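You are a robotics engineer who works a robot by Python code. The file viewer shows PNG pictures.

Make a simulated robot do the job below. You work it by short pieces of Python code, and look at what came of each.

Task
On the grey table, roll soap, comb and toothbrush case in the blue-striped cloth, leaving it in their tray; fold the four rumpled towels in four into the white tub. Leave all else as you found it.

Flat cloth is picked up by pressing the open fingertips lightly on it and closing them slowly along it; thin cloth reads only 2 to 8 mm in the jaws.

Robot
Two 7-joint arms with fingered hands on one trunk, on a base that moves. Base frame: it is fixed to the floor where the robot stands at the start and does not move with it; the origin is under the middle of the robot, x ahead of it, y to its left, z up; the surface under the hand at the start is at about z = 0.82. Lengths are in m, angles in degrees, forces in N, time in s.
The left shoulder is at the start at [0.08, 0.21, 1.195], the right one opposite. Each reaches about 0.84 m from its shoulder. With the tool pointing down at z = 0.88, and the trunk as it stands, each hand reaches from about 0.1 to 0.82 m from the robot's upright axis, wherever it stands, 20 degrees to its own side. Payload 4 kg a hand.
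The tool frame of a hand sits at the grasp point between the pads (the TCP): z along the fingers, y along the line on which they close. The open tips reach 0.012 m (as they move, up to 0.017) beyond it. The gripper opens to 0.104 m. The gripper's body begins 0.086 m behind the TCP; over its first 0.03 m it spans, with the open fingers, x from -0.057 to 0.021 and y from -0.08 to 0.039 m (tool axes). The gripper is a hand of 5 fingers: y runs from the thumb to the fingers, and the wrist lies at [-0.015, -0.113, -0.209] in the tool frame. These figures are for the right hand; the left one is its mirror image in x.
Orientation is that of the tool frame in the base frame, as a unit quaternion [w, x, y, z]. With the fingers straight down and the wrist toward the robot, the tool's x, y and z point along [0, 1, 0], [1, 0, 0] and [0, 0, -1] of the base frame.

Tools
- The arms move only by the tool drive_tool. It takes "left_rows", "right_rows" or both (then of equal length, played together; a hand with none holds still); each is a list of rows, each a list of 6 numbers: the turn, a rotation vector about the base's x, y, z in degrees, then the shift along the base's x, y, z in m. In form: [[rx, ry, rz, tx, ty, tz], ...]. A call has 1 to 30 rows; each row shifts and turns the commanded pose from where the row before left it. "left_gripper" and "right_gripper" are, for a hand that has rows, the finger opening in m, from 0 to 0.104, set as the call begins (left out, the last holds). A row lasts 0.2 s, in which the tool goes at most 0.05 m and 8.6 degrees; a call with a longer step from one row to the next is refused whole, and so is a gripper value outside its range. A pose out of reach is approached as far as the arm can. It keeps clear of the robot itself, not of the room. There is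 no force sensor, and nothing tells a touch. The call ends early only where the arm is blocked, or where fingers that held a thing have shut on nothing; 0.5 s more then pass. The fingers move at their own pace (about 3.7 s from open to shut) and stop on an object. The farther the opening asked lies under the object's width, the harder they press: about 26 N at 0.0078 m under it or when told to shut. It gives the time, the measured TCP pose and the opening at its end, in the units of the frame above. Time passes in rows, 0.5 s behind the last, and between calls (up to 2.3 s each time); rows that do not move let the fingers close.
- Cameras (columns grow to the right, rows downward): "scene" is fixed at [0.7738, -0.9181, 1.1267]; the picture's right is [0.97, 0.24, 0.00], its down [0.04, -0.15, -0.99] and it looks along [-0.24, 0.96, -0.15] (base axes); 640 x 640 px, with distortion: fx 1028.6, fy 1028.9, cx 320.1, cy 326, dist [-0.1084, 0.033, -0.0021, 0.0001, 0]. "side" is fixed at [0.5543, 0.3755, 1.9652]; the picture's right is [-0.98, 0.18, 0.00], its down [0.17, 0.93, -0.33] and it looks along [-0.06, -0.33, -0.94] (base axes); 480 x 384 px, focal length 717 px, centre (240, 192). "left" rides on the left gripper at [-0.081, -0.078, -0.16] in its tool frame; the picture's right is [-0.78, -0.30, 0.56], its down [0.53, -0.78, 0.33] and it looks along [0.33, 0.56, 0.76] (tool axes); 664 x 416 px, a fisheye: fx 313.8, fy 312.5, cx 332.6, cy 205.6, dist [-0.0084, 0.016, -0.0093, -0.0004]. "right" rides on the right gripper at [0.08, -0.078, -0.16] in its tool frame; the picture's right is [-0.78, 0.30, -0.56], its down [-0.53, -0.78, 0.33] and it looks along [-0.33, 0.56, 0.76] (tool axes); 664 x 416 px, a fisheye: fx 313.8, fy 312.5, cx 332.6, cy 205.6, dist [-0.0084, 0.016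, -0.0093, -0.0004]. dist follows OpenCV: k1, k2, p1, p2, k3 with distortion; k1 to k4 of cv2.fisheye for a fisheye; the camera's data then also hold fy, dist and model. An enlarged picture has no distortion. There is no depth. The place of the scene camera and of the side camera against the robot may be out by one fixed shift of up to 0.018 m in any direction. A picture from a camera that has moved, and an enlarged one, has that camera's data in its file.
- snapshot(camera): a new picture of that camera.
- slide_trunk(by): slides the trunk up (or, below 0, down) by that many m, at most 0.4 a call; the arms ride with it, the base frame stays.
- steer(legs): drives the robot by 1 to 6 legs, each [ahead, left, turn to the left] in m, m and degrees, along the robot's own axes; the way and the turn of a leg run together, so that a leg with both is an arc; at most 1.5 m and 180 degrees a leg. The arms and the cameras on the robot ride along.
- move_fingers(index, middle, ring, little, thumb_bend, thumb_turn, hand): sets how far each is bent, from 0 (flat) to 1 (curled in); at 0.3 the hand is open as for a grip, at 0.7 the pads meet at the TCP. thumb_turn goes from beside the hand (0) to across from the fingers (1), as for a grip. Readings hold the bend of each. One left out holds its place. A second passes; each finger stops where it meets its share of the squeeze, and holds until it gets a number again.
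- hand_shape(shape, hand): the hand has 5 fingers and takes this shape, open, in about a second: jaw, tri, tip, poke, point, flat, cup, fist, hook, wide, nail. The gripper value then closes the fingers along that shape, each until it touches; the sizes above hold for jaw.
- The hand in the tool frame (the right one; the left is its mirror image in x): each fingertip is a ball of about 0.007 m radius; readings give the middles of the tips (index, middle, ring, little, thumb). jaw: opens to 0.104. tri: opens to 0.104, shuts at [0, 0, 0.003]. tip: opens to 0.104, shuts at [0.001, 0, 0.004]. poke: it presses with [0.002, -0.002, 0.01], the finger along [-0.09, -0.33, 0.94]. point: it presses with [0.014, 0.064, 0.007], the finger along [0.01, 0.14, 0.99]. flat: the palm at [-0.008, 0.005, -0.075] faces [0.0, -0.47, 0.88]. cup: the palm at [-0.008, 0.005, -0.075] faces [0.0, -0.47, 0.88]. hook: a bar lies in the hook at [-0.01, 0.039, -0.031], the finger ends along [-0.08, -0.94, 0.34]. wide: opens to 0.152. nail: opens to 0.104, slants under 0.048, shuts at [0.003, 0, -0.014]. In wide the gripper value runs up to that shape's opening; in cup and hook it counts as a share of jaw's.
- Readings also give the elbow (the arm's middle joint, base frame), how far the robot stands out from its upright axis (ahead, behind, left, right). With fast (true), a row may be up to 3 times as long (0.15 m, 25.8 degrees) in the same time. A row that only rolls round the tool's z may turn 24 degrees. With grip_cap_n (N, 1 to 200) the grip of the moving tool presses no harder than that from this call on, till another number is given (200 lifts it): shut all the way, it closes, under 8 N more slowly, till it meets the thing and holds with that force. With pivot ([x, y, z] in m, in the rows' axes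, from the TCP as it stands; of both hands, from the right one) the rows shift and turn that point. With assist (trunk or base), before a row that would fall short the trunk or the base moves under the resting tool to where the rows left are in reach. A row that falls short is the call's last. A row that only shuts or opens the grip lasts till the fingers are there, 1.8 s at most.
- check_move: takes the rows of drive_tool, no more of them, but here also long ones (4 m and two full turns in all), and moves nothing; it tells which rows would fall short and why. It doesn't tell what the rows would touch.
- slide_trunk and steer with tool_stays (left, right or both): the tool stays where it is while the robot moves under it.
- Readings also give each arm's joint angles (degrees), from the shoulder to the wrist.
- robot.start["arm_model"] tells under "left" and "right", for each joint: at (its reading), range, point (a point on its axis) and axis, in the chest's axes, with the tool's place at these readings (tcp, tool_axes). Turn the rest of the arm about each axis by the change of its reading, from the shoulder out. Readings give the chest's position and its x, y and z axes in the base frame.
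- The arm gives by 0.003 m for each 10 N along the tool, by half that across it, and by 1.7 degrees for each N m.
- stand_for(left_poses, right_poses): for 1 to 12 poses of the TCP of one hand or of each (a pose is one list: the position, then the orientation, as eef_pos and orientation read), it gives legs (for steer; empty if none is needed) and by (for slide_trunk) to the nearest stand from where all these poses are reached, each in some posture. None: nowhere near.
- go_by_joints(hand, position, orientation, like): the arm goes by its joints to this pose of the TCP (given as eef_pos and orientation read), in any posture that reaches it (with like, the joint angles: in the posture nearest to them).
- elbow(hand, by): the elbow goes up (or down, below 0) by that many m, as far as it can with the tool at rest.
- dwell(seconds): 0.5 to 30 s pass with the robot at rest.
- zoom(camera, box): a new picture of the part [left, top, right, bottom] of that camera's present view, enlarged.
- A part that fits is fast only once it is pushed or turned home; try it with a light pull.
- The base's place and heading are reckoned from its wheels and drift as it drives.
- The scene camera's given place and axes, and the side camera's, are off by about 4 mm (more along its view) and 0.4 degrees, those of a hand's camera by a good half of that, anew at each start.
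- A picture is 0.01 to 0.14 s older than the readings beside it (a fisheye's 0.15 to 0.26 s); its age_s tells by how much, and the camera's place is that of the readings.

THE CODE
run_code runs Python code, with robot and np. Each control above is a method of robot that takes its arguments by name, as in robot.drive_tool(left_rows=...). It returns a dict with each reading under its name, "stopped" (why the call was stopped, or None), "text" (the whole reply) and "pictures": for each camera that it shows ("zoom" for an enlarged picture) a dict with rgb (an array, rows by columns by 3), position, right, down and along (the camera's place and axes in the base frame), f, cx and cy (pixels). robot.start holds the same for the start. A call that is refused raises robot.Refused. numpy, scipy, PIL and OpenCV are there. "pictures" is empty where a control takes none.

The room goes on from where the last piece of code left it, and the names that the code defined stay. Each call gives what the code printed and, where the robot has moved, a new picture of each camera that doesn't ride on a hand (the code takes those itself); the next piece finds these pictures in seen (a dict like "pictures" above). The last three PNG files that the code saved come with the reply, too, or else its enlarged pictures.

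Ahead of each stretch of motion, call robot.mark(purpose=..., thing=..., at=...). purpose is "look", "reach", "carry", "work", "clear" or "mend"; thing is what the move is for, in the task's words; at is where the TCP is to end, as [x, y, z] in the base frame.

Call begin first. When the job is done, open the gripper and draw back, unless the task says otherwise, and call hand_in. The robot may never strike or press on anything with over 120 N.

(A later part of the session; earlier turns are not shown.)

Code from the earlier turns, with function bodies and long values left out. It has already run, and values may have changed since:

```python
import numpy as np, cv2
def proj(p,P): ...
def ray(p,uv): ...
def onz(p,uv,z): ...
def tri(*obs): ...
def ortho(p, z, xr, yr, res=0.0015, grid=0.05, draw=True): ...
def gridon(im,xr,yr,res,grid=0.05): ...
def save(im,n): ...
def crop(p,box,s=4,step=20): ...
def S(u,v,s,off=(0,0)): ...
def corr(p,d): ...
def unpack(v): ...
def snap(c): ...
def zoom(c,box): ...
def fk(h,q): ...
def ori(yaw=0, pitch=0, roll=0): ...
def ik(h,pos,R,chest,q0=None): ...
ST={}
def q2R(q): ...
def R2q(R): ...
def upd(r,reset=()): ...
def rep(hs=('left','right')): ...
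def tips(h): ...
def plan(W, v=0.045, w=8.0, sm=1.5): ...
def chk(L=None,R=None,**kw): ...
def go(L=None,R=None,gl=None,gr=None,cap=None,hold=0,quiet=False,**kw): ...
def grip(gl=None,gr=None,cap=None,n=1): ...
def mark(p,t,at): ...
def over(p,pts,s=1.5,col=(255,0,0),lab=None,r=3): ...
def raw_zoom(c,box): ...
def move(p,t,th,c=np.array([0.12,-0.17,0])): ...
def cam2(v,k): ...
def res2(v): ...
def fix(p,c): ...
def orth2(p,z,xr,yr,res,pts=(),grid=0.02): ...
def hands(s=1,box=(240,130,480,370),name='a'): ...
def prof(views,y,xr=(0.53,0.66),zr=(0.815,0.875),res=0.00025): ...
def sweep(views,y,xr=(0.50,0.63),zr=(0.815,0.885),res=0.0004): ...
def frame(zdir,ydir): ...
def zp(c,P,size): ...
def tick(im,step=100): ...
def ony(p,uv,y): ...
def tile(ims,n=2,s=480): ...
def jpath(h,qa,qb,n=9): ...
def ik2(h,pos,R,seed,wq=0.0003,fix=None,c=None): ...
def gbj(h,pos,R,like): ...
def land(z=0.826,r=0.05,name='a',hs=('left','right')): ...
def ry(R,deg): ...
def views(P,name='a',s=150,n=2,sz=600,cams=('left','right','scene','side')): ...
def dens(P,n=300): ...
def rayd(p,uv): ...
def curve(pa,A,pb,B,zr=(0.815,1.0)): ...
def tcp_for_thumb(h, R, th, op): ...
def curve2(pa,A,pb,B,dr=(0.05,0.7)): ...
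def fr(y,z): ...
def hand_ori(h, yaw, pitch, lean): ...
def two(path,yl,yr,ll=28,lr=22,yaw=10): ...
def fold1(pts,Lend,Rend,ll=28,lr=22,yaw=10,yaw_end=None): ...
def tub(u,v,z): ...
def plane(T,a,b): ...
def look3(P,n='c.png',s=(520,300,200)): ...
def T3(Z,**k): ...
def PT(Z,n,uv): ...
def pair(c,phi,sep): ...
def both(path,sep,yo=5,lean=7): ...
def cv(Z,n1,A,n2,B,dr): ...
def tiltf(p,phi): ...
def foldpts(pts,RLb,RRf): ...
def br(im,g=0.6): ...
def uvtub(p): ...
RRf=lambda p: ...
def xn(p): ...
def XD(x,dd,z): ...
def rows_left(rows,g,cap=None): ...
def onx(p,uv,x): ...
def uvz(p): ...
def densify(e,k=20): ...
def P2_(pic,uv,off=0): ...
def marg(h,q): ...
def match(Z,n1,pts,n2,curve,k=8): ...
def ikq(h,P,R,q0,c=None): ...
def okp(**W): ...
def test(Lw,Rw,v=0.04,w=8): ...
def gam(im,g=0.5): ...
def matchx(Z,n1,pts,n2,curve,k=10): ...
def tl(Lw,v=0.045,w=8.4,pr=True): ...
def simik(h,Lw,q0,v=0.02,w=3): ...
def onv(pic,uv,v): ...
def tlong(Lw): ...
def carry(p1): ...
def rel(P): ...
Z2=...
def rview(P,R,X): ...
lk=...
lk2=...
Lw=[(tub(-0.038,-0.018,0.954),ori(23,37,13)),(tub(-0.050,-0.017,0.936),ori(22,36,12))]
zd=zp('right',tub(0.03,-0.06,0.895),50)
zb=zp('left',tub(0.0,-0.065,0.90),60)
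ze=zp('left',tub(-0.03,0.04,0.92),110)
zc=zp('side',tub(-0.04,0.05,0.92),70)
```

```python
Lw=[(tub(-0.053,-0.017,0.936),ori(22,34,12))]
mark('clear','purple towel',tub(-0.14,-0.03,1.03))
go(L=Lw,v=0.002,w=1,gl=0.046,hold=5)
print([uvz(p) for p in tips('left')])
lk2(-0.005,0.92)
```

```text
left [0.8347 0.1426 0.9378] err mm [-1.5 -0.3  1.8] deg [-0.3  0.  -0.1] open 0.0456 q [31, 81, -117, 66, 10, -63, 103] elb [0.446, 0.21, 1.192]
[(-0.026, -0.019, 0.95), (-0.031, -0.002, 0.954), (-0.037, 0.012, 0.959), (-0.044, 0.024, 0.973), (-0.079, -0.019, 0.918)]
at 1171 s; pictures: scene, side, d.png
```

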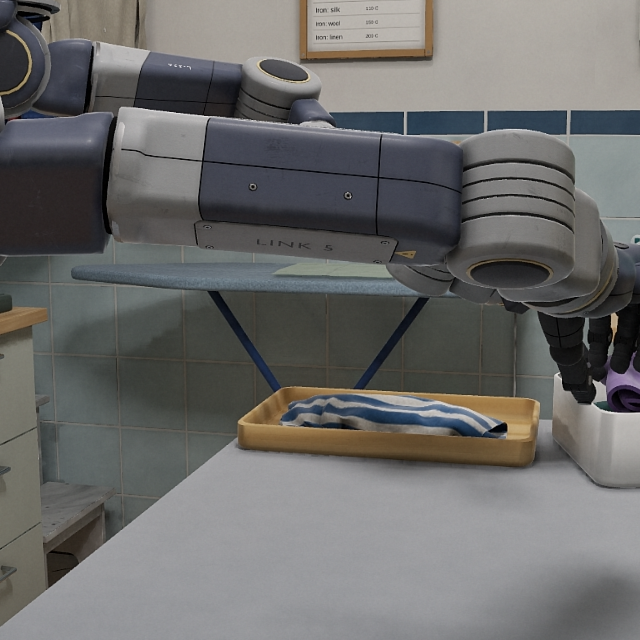

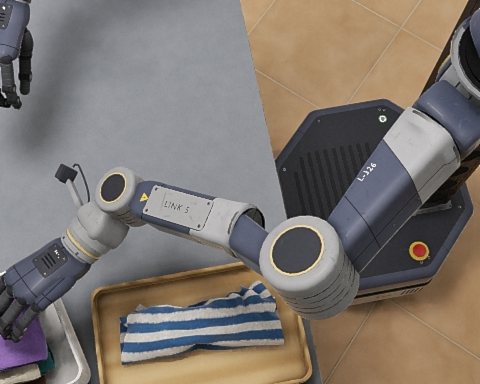

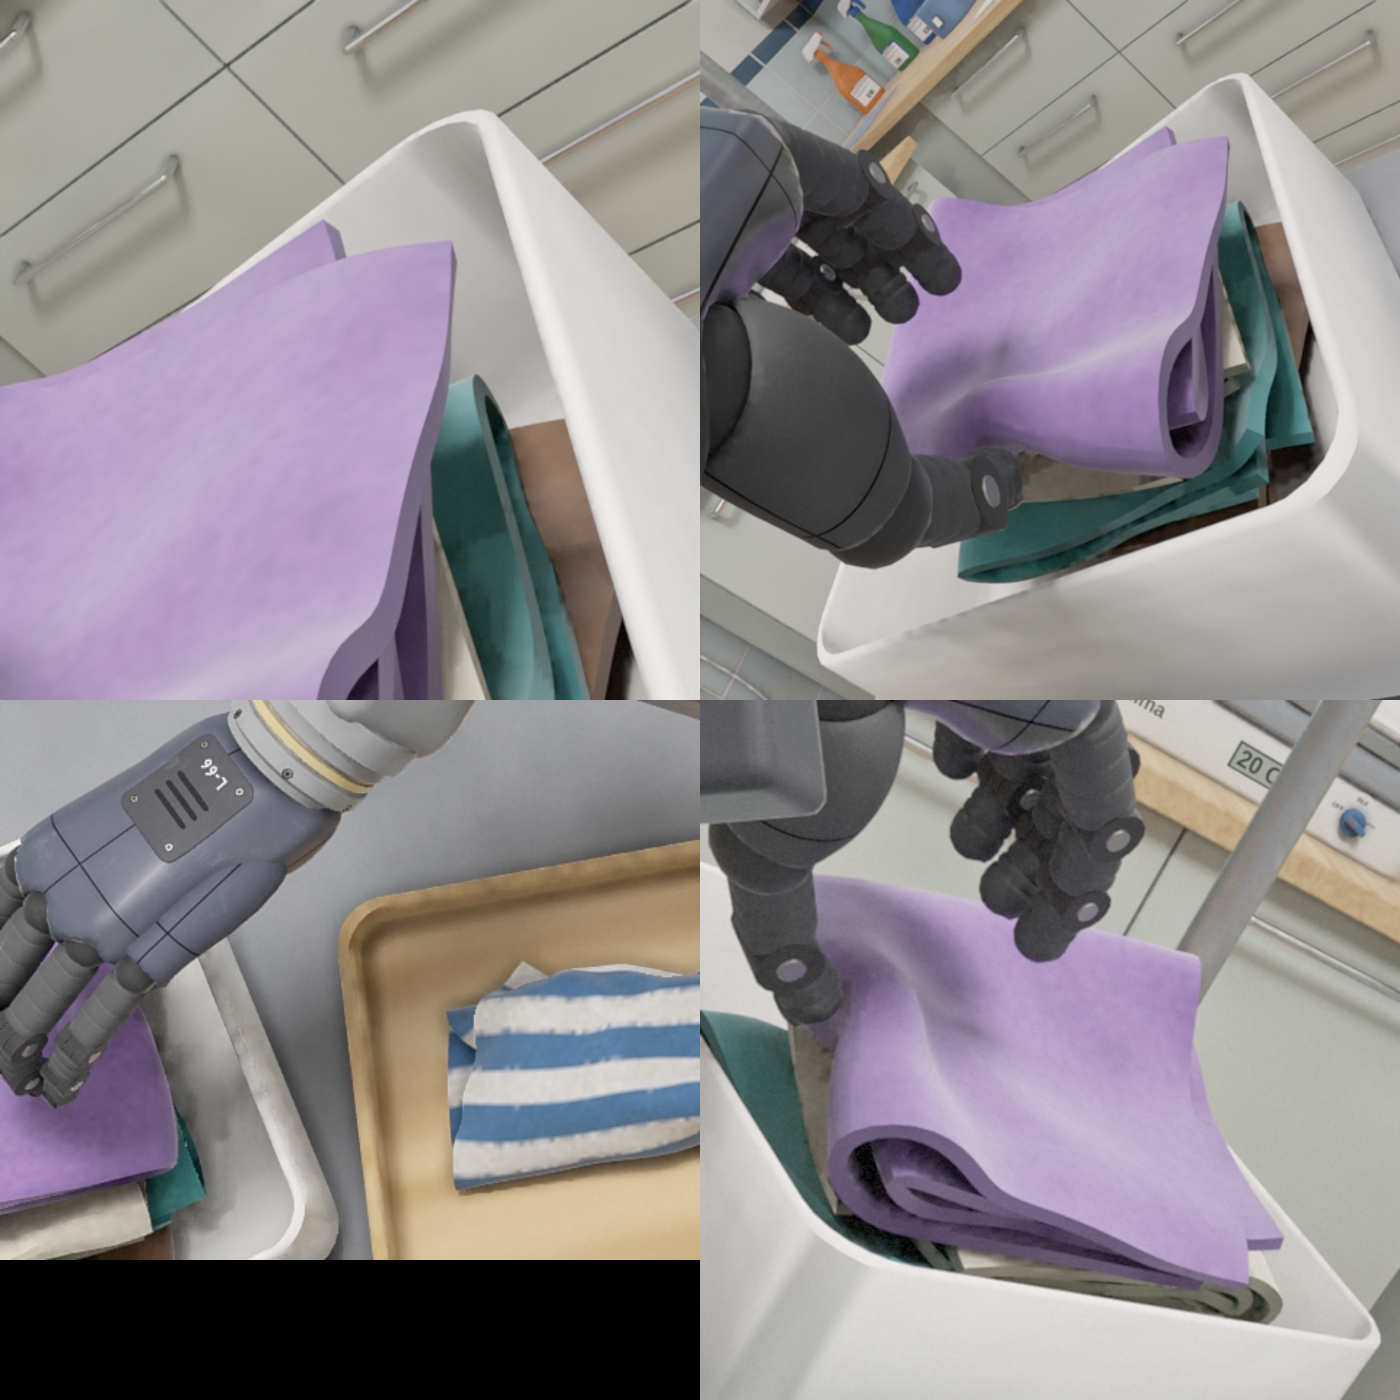

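```python
Lw=[(tub(-0.070,-0.018,0.946),ori(22,33,11)),(tub(-0.095,-0.012,0.99),ori(20,28,8)),(tub(-0.10,0.06,1.05),ori(10,14,0))]
if tl(Lw,v=0.025,w=5):
    mark('clear','purple towel',Lw[-1][0])
    go(L=Lw,v=0.022,w=5,gl=0.06)
    za=zp('left',tub(0,0,0.91),220); zb=zp('scene',tub(-0.06,0,0.9),200); zc=zp('side',tub(-0.04,0,0.92),150); zd=zp('right',tub(0,-0.03,0.91),110)
    save(tile([gam(za['rgb'],0.75),gam(zb['rgb'],0.65),gam(zc['rgb'],0.7),gam(zd['rgb'],0.6)],2,700),'d.png'); Z2=(za,zb,zc,zd)
```

```text
9 every row is in reach
left [0.7693 0.2047 1.0517] err mm [-1.6 -0.4  1.7] deg [-0.2  0.2  0.1] open 0.0602 q [53, 66, -57, 80, 38, -67, 23] elb [0.348, 0.267, 1.094]
at 1175 s; pictures: scene, side, d.png
```

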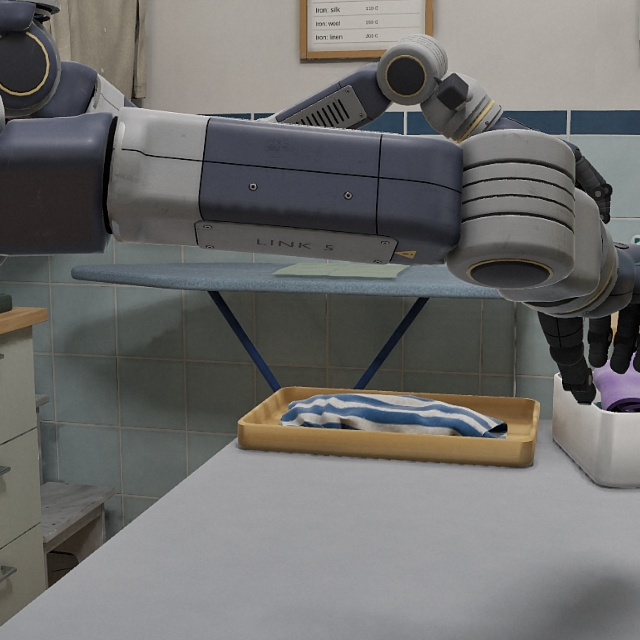

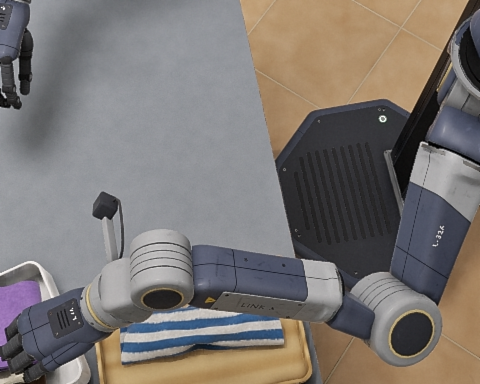

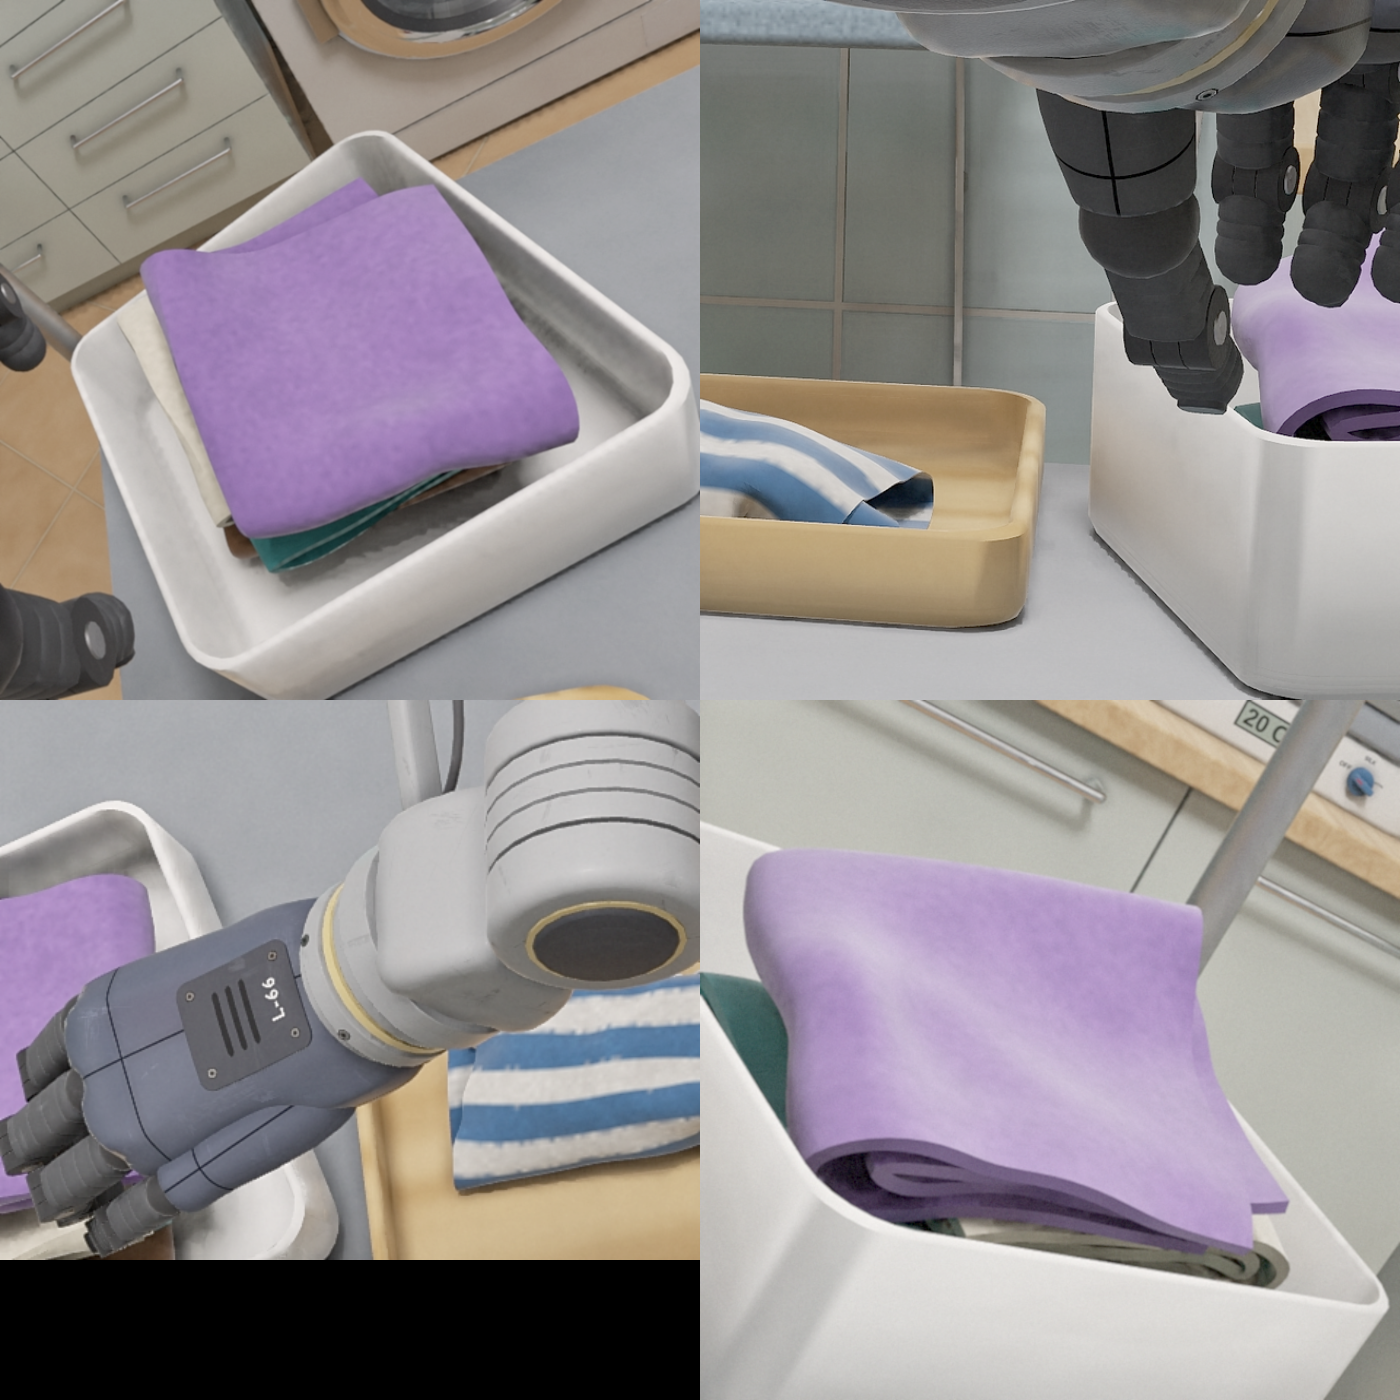

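```python
for nm,k in [('2nd',dict(a=(362,179),d=(1287,1203))),('top',dict(a=(435,186),d=(1252,1247))),('top spine',dict(a=(152,253),d=(1199,908))),('fold free',dict(a=(572,400),d=(830,1142)))]:
    p=T3(Z2,**k); print(nm,uvz(p))
print('bottom',uvz(onv(*PT(Z2,'d',(1205,1250)),-0.069)))
print('spine near',uvz(onz(*PT(Z2,'a',(243,530)),0.915)))
zb=zp('left',tub(0.06,0.04,0.92),60); zb2=zp('left',tub(-0.01,0.055,0.91),110); zd=zp('right',tub(0.03,-0.06,0.895),50); zr=zp('scene',(0.593,0.19,0.85),320)
save(tile([gam(zb['rgb'],0.6),gam(zb2['rgb'],0.6),gam(zd['rgb'],0.5),gam(zr['rgb'],0.7)],2,700),'e.png')
```

```text
[0.957  0.121  0.9077] [0.0005 0.0005]
2nd (0.058, -0.069, 0.908)
[0.9387 0.0962 0.9024] [0.0003 0.0003]
top (0.034, -0.089, 0.902)
[0.9314 0.2111 0.9491] [0.0011 0.0011]
top spine (0.057, 0.024, 0.949)
[0.8233 0.091  0.8941] [0.0036 0.0036]
fold free (-0.079, -0.064, 0.894)
bottom (0.04, -0.069, 0.886)
spine near (-0.064, 0.054, 0.915)
at 1175 s; pictures: e.png
```

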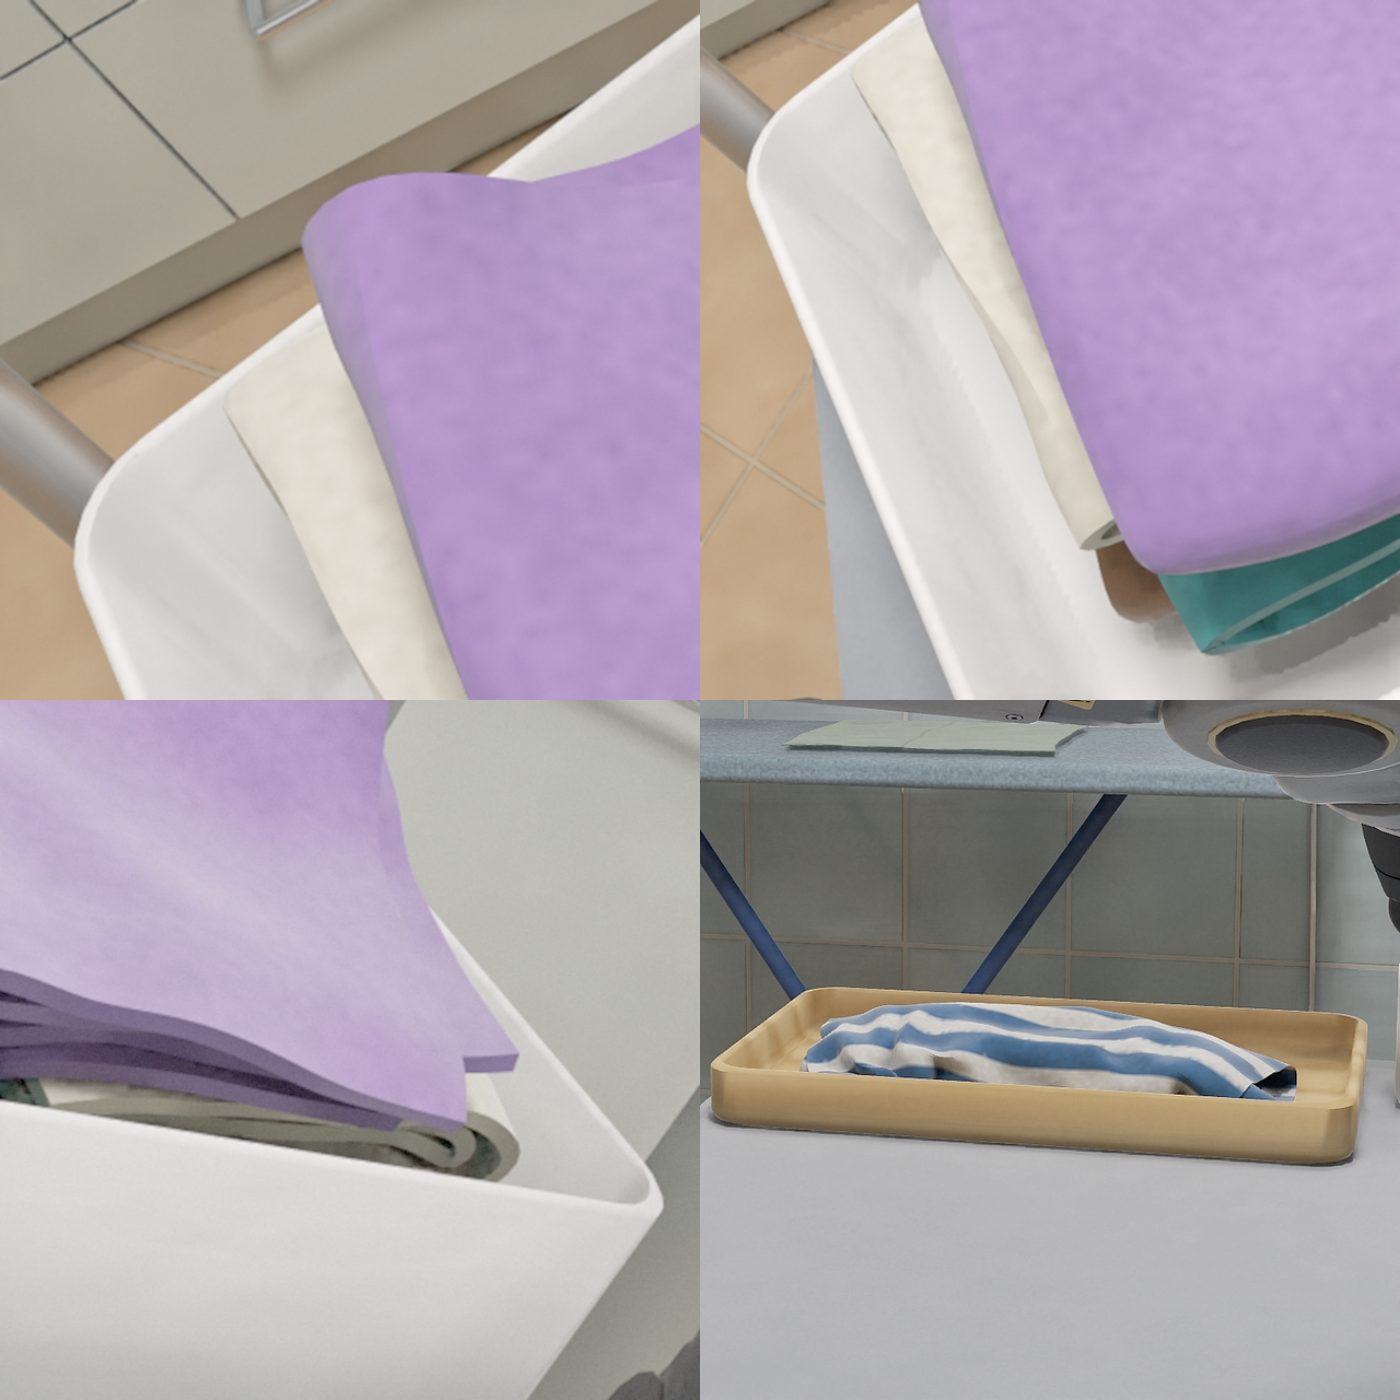

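```python
lp=np.array([-0.081,-0.078,-0.16]); lr=np.array([-0.78,-0.30,0.56]); ld=np.array([0.53,-0.78,0.33]); la=np.array([0.33,0.56,0.76])
def lview(P,R,X):
    c=np.array(P)+R.apply(lp); v=R.inv().apply(np.array(X)-c); x,y,z=v@lr,v@ld,v@la
    th=np.arctan2(np.hypot(x,y),z); s=313*th/np.hypot(x,y); return uvz(c),round(332+x*s),round(205+y*s),round(float(np.linalg.norm(v)),2)
X=tub(0.05,0.045,0.92)
for P,a in [((0.82,0.38,0.98),(-30,30,0)),((0.85,0.38,0.97),(-35,30,10)),((0.86,0.38,0.97),(-25,40,15)),((0.88,0.39,0.96),(-20,45,20)),((0.84,0.40,0.95),(-30,40,15)),((0.86,0.40,0.95),(-15,45,25))]:
    R=ori(*a); w=np.array(P)+R.apply([0.015,-0.113,-0.209])
    print(P,a,lview(P,R,X),'wrist',w.round(2),round(np.linalg.norm(w-[0.2,0.043,1.228]),3)); tl([((0.79,0.32,1.04),ori(-5,22,5)),(P,R)],v=0.04,w=7)
```

```text
(0.82, 0.38, 0.98) (-30, 30, 0) ((-0.169, 0.263, 1.08), 430, 159, 0.35) wrist [0.65 0.49 1.1 ] 0.651
9 left hand would fall short: row 8, 9 (row 8: joint 4 at its end (1 is at the shoulder); short by 0.02 m and 6.0 degrees; no clear 
(0.85, 0.38, 0.97) (-35, 30, 10) ((-0.15, 0.246, 1.055), 443, 140, 0.31) wrist [0.67 0.48 1.09] 0.656
9 left hand would fall short: row 7, 8, 9 (row 7: joint 4 at its end (1 is at the shoulder); short by 0.005 m and 1.0 degrees; no cl
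(0.86, 0.38, 0.97) (-25, 40, 15) ((-0.157, 0.208, 1.022), 492, 140, 0.28) wrist [0.64 0.44 1.05] 0.619
8 left hand would fall short: row 7, 8 (row 7: joint 4 at its end (1 is at the shoulder); short by 0.003 m and 1.0 degrees; the last
(0.88, 0.39, 0.96) (-20, 45, 20) ((-0.138, 0.185, 0.992), 526, 114, 0.24) wrist [0.65 0.41 1.02] 0.618
9 left hand would fall short: row 8, 9 (row 8: joint 4 at its end (1 is at the shoulder); short by 0.004 m and 1.0 degrees; the last
(0.84, 0.4, 0.95) (-30, 40, 15) ((-0.17, 0.249, 1.002), 468, 116, 0.31) wrist [0.63 0.48 1.03] 0.64
9 left hand would fall short: row 8, 9 (row 8: joint 4 at its end (1 is at the shoulder); short by 0.019 m and 4.0 degrees; no clear
(0.86, 0.4, 0.95) (-15, 45, 25) ((-0.15, 0.17, 0.973), 525, 77, 0.24) wrist [0.63 0.38 1.01] 0.591
9 every row is in reach
at 1175 s; pictures: scene, side
```

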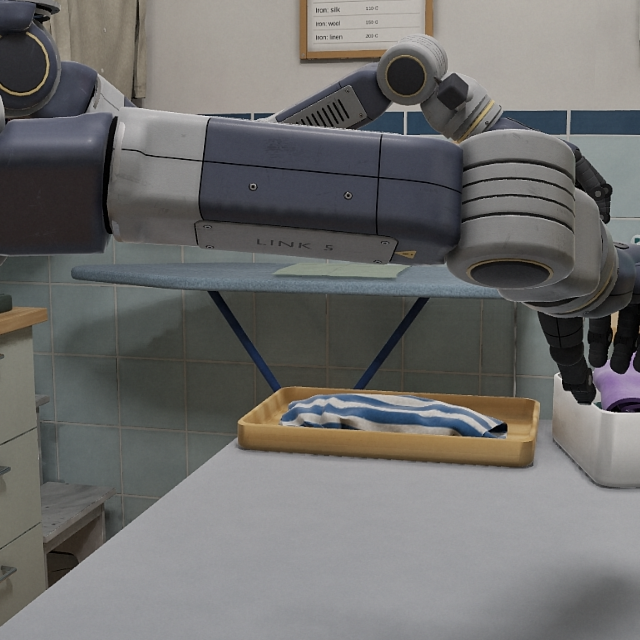

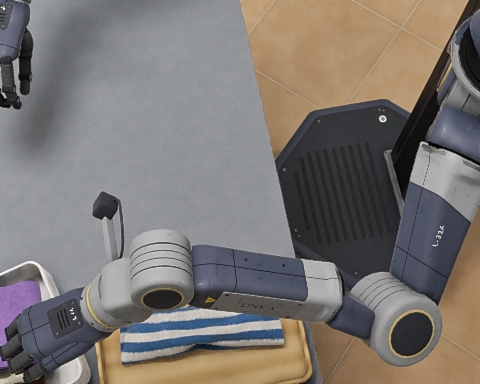

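```python
Lw=[((0.79,0.32,1.04),ori(-5,24,7)),((0.86,0.40,0.962),ori(-15,45,25))]
if tl(Lw,v=0.035,w=7):
    mark('look','purple towel',Lw[-1][0])
    go(L=Lw,v=0.035,w=7)
    za=zp('left',tub(0.0,0.04,0.90),220); zb=zp('left',tub(0.045,0.04,0.92),90); zc=zp('side',tub(-0.04,0,0.92),150); zd=zp('left',tub(-0.04,0.05,0.89),130)
    save(tile([gam(za['rgb'],0.7),gam(zb['rgb'],0.55),gam(zc['rgb'],0.7),gam(zd['rgb'],0.55)],2,700),'d.png'); Z4=(za,zb,zc,zd)
```

```text
9 every row is in reach
left [0.8595 0.3989 0.9636] err mm [-0.5 -1.1  1.6] deg [-0.4  0.3 -0.2] open 0.0605 q [42, 60, -19, 21, 114, -31, -119] elb [0.379, 0.2151, 1.061]
at 1178 s; pictures: scene, side, d.png
```

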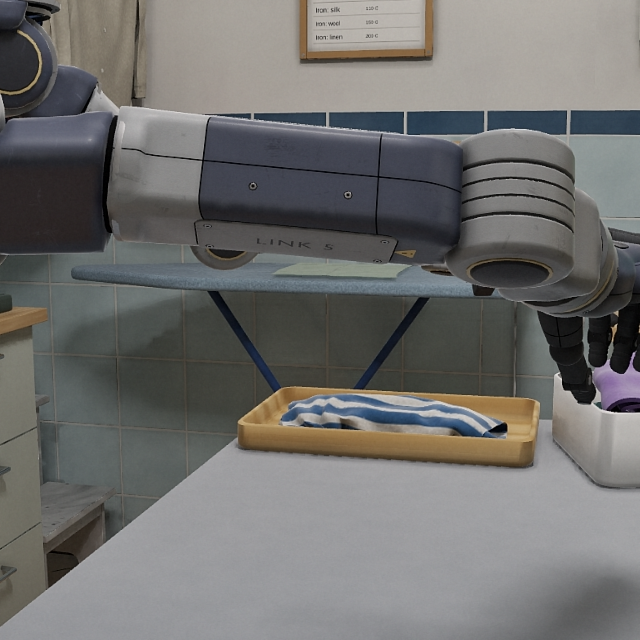

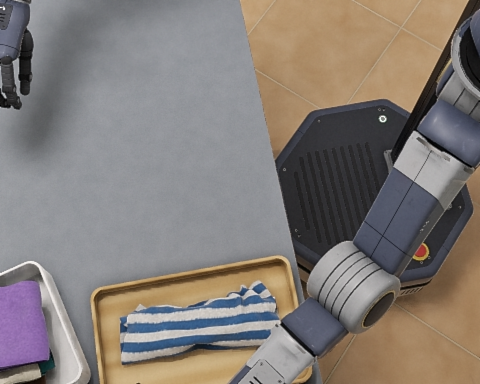

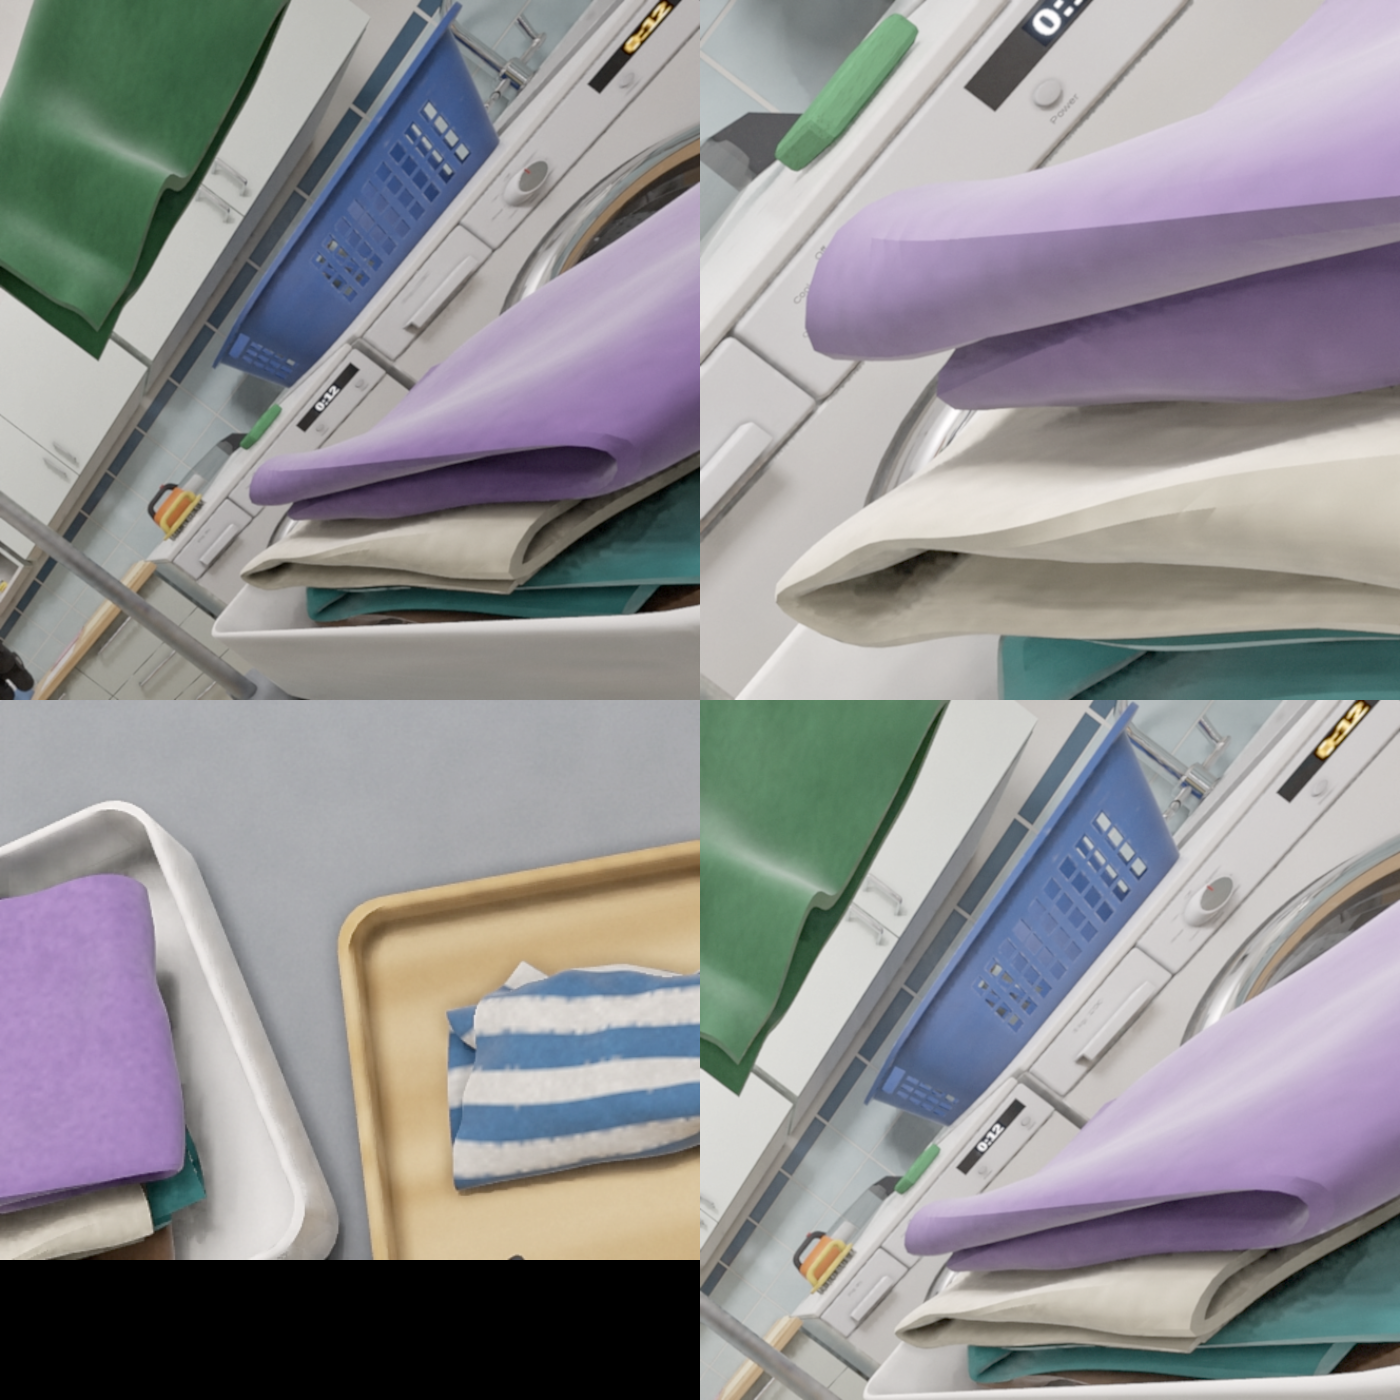

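```python
Lw=[((0.66,0.37,1.08),ori(-5,38,15))]; Rw=[((0.63,-0.30,1.06),hand_ori('right',45,30,6))]
if test(Lw,Rw):
    mark('clear','purple towel',Lw[-1][0])
    go(L=Lw,R=Rw,v=0.025,w=5,gl=0.09,gr=0.09,hold=2)
    za=zp('left',(0.75,0.19,0.86),400); zb=zp('scene',(0.72,0.19,0.87),460); zc=zp('side',(0.68,0.19,0.85),330); zd=zp('right',(0.78,0.19,0.87),230)
    save(tile([gam(za['rgb'],0.8),gam(zb['rgb'],0.75),gam(zc['rgb'],0.8),gam(zd['rgb'],0.75)],2,700),'d.png')
    save(tile([robot.start['pictures']['scene']['rgb'],robot.start['pictures']['side']['rgb']],2,640),'s0.png')
```

```text
8 0.583 0.671 every row is in reach
left [0.6588 0.3689 1.0809] err mm [-1.2 -1.1  0.9] deg [-0.3  0.4  0. ] open 0.091 q [85, 47, -50, 91, 63, -46, -33] elb [0.201, 0.255, 1.016]
right [ 0.6304 -0.2996  1.0604] err mm [0.4 0.4 0.4] deg [ 0.6  0.3 -0.3] open 0.0899 q [70, 81, -94, 106, 112, -25, -28] elb [0.281, -0.663, 1.185]
at 1181 s; pictures: scene, side, d.png, s0.png
```

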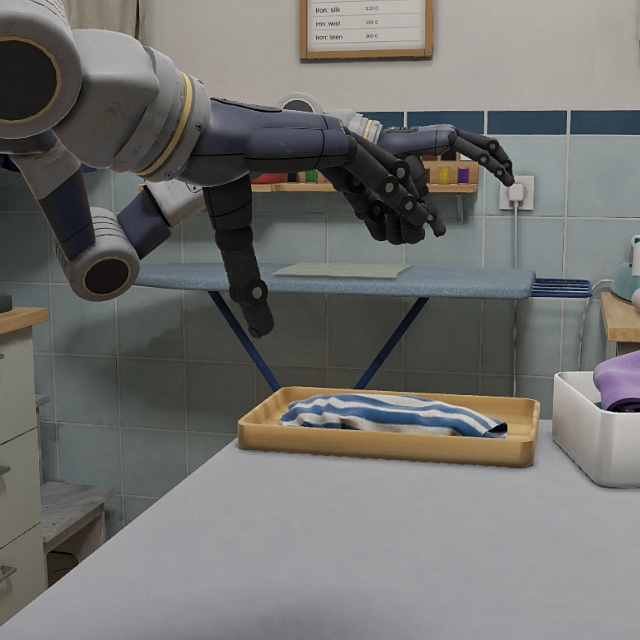

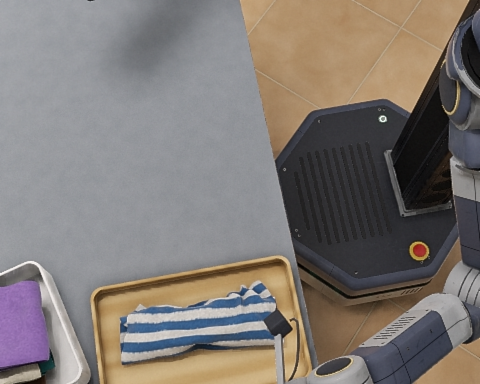

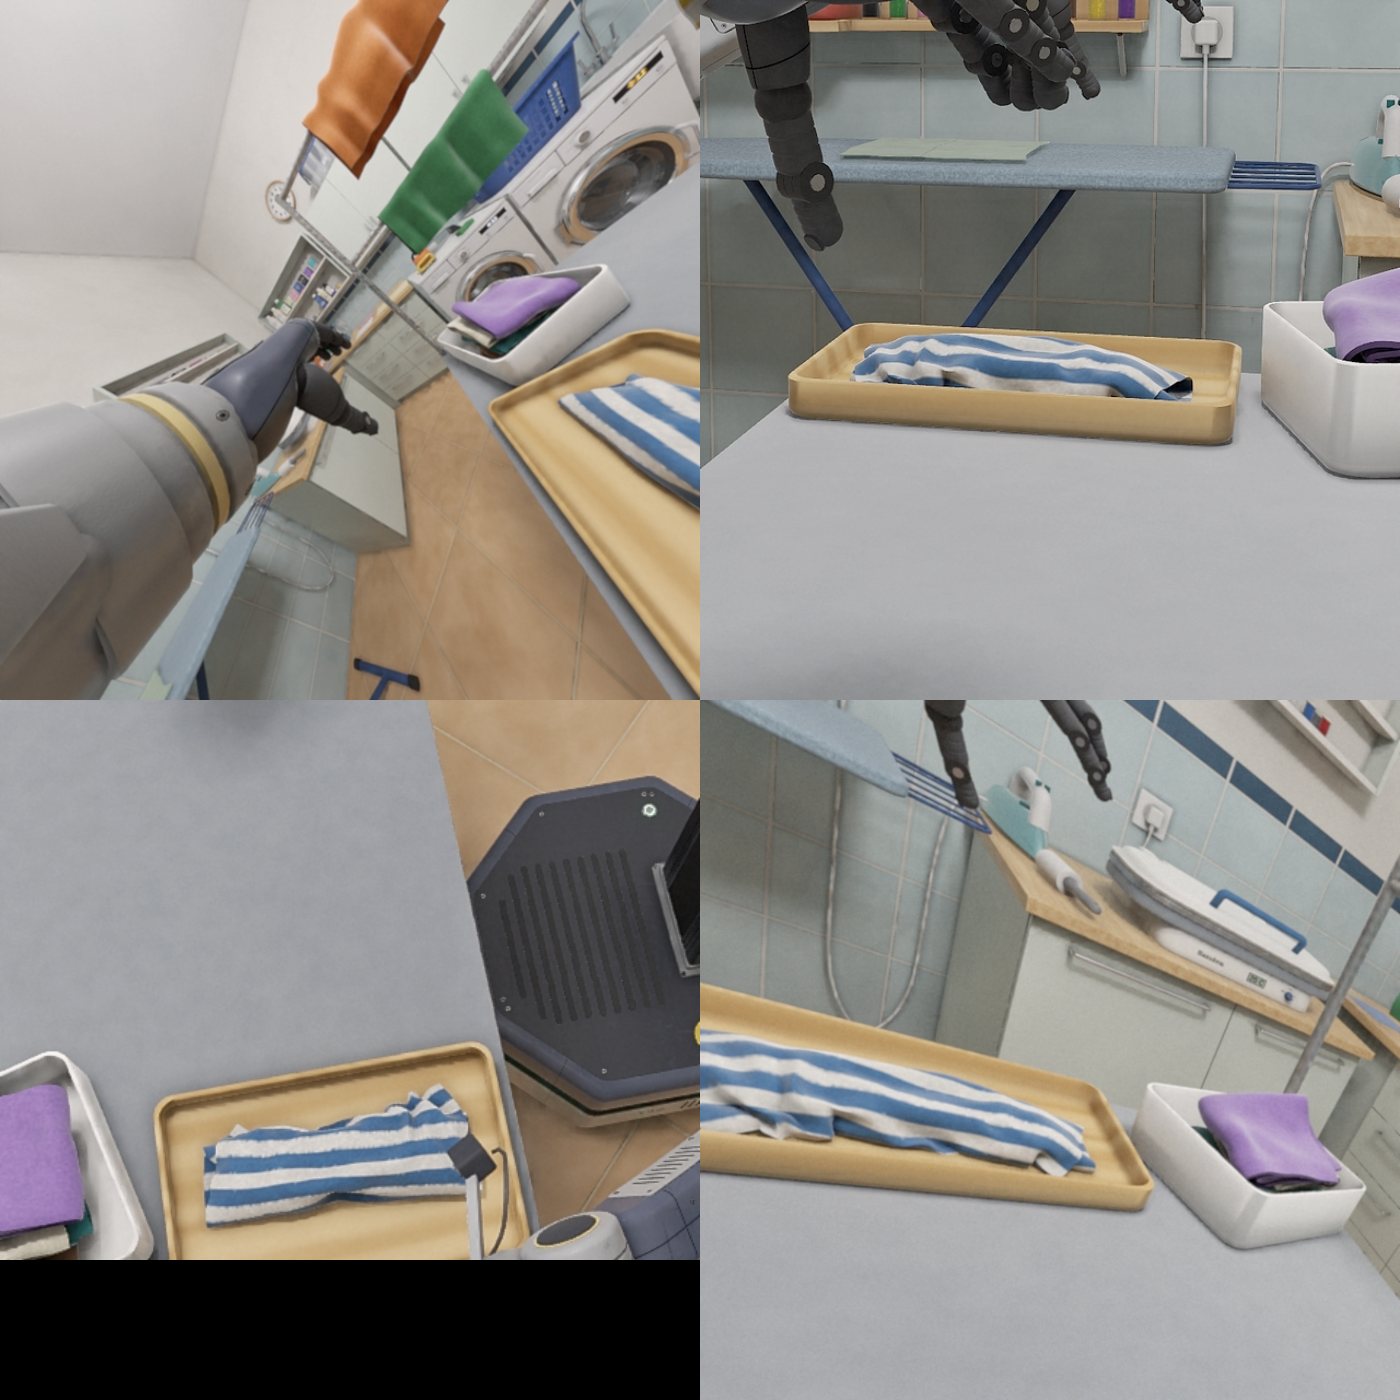

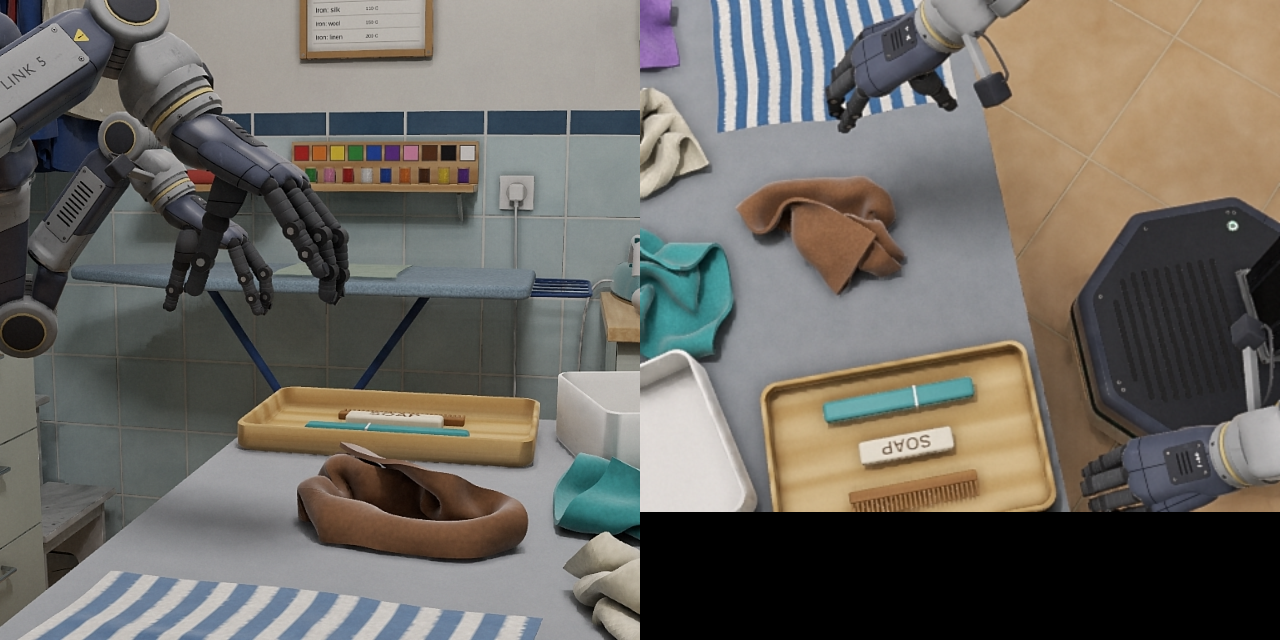

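Request:
hand_in()

```text
Handed in.
```

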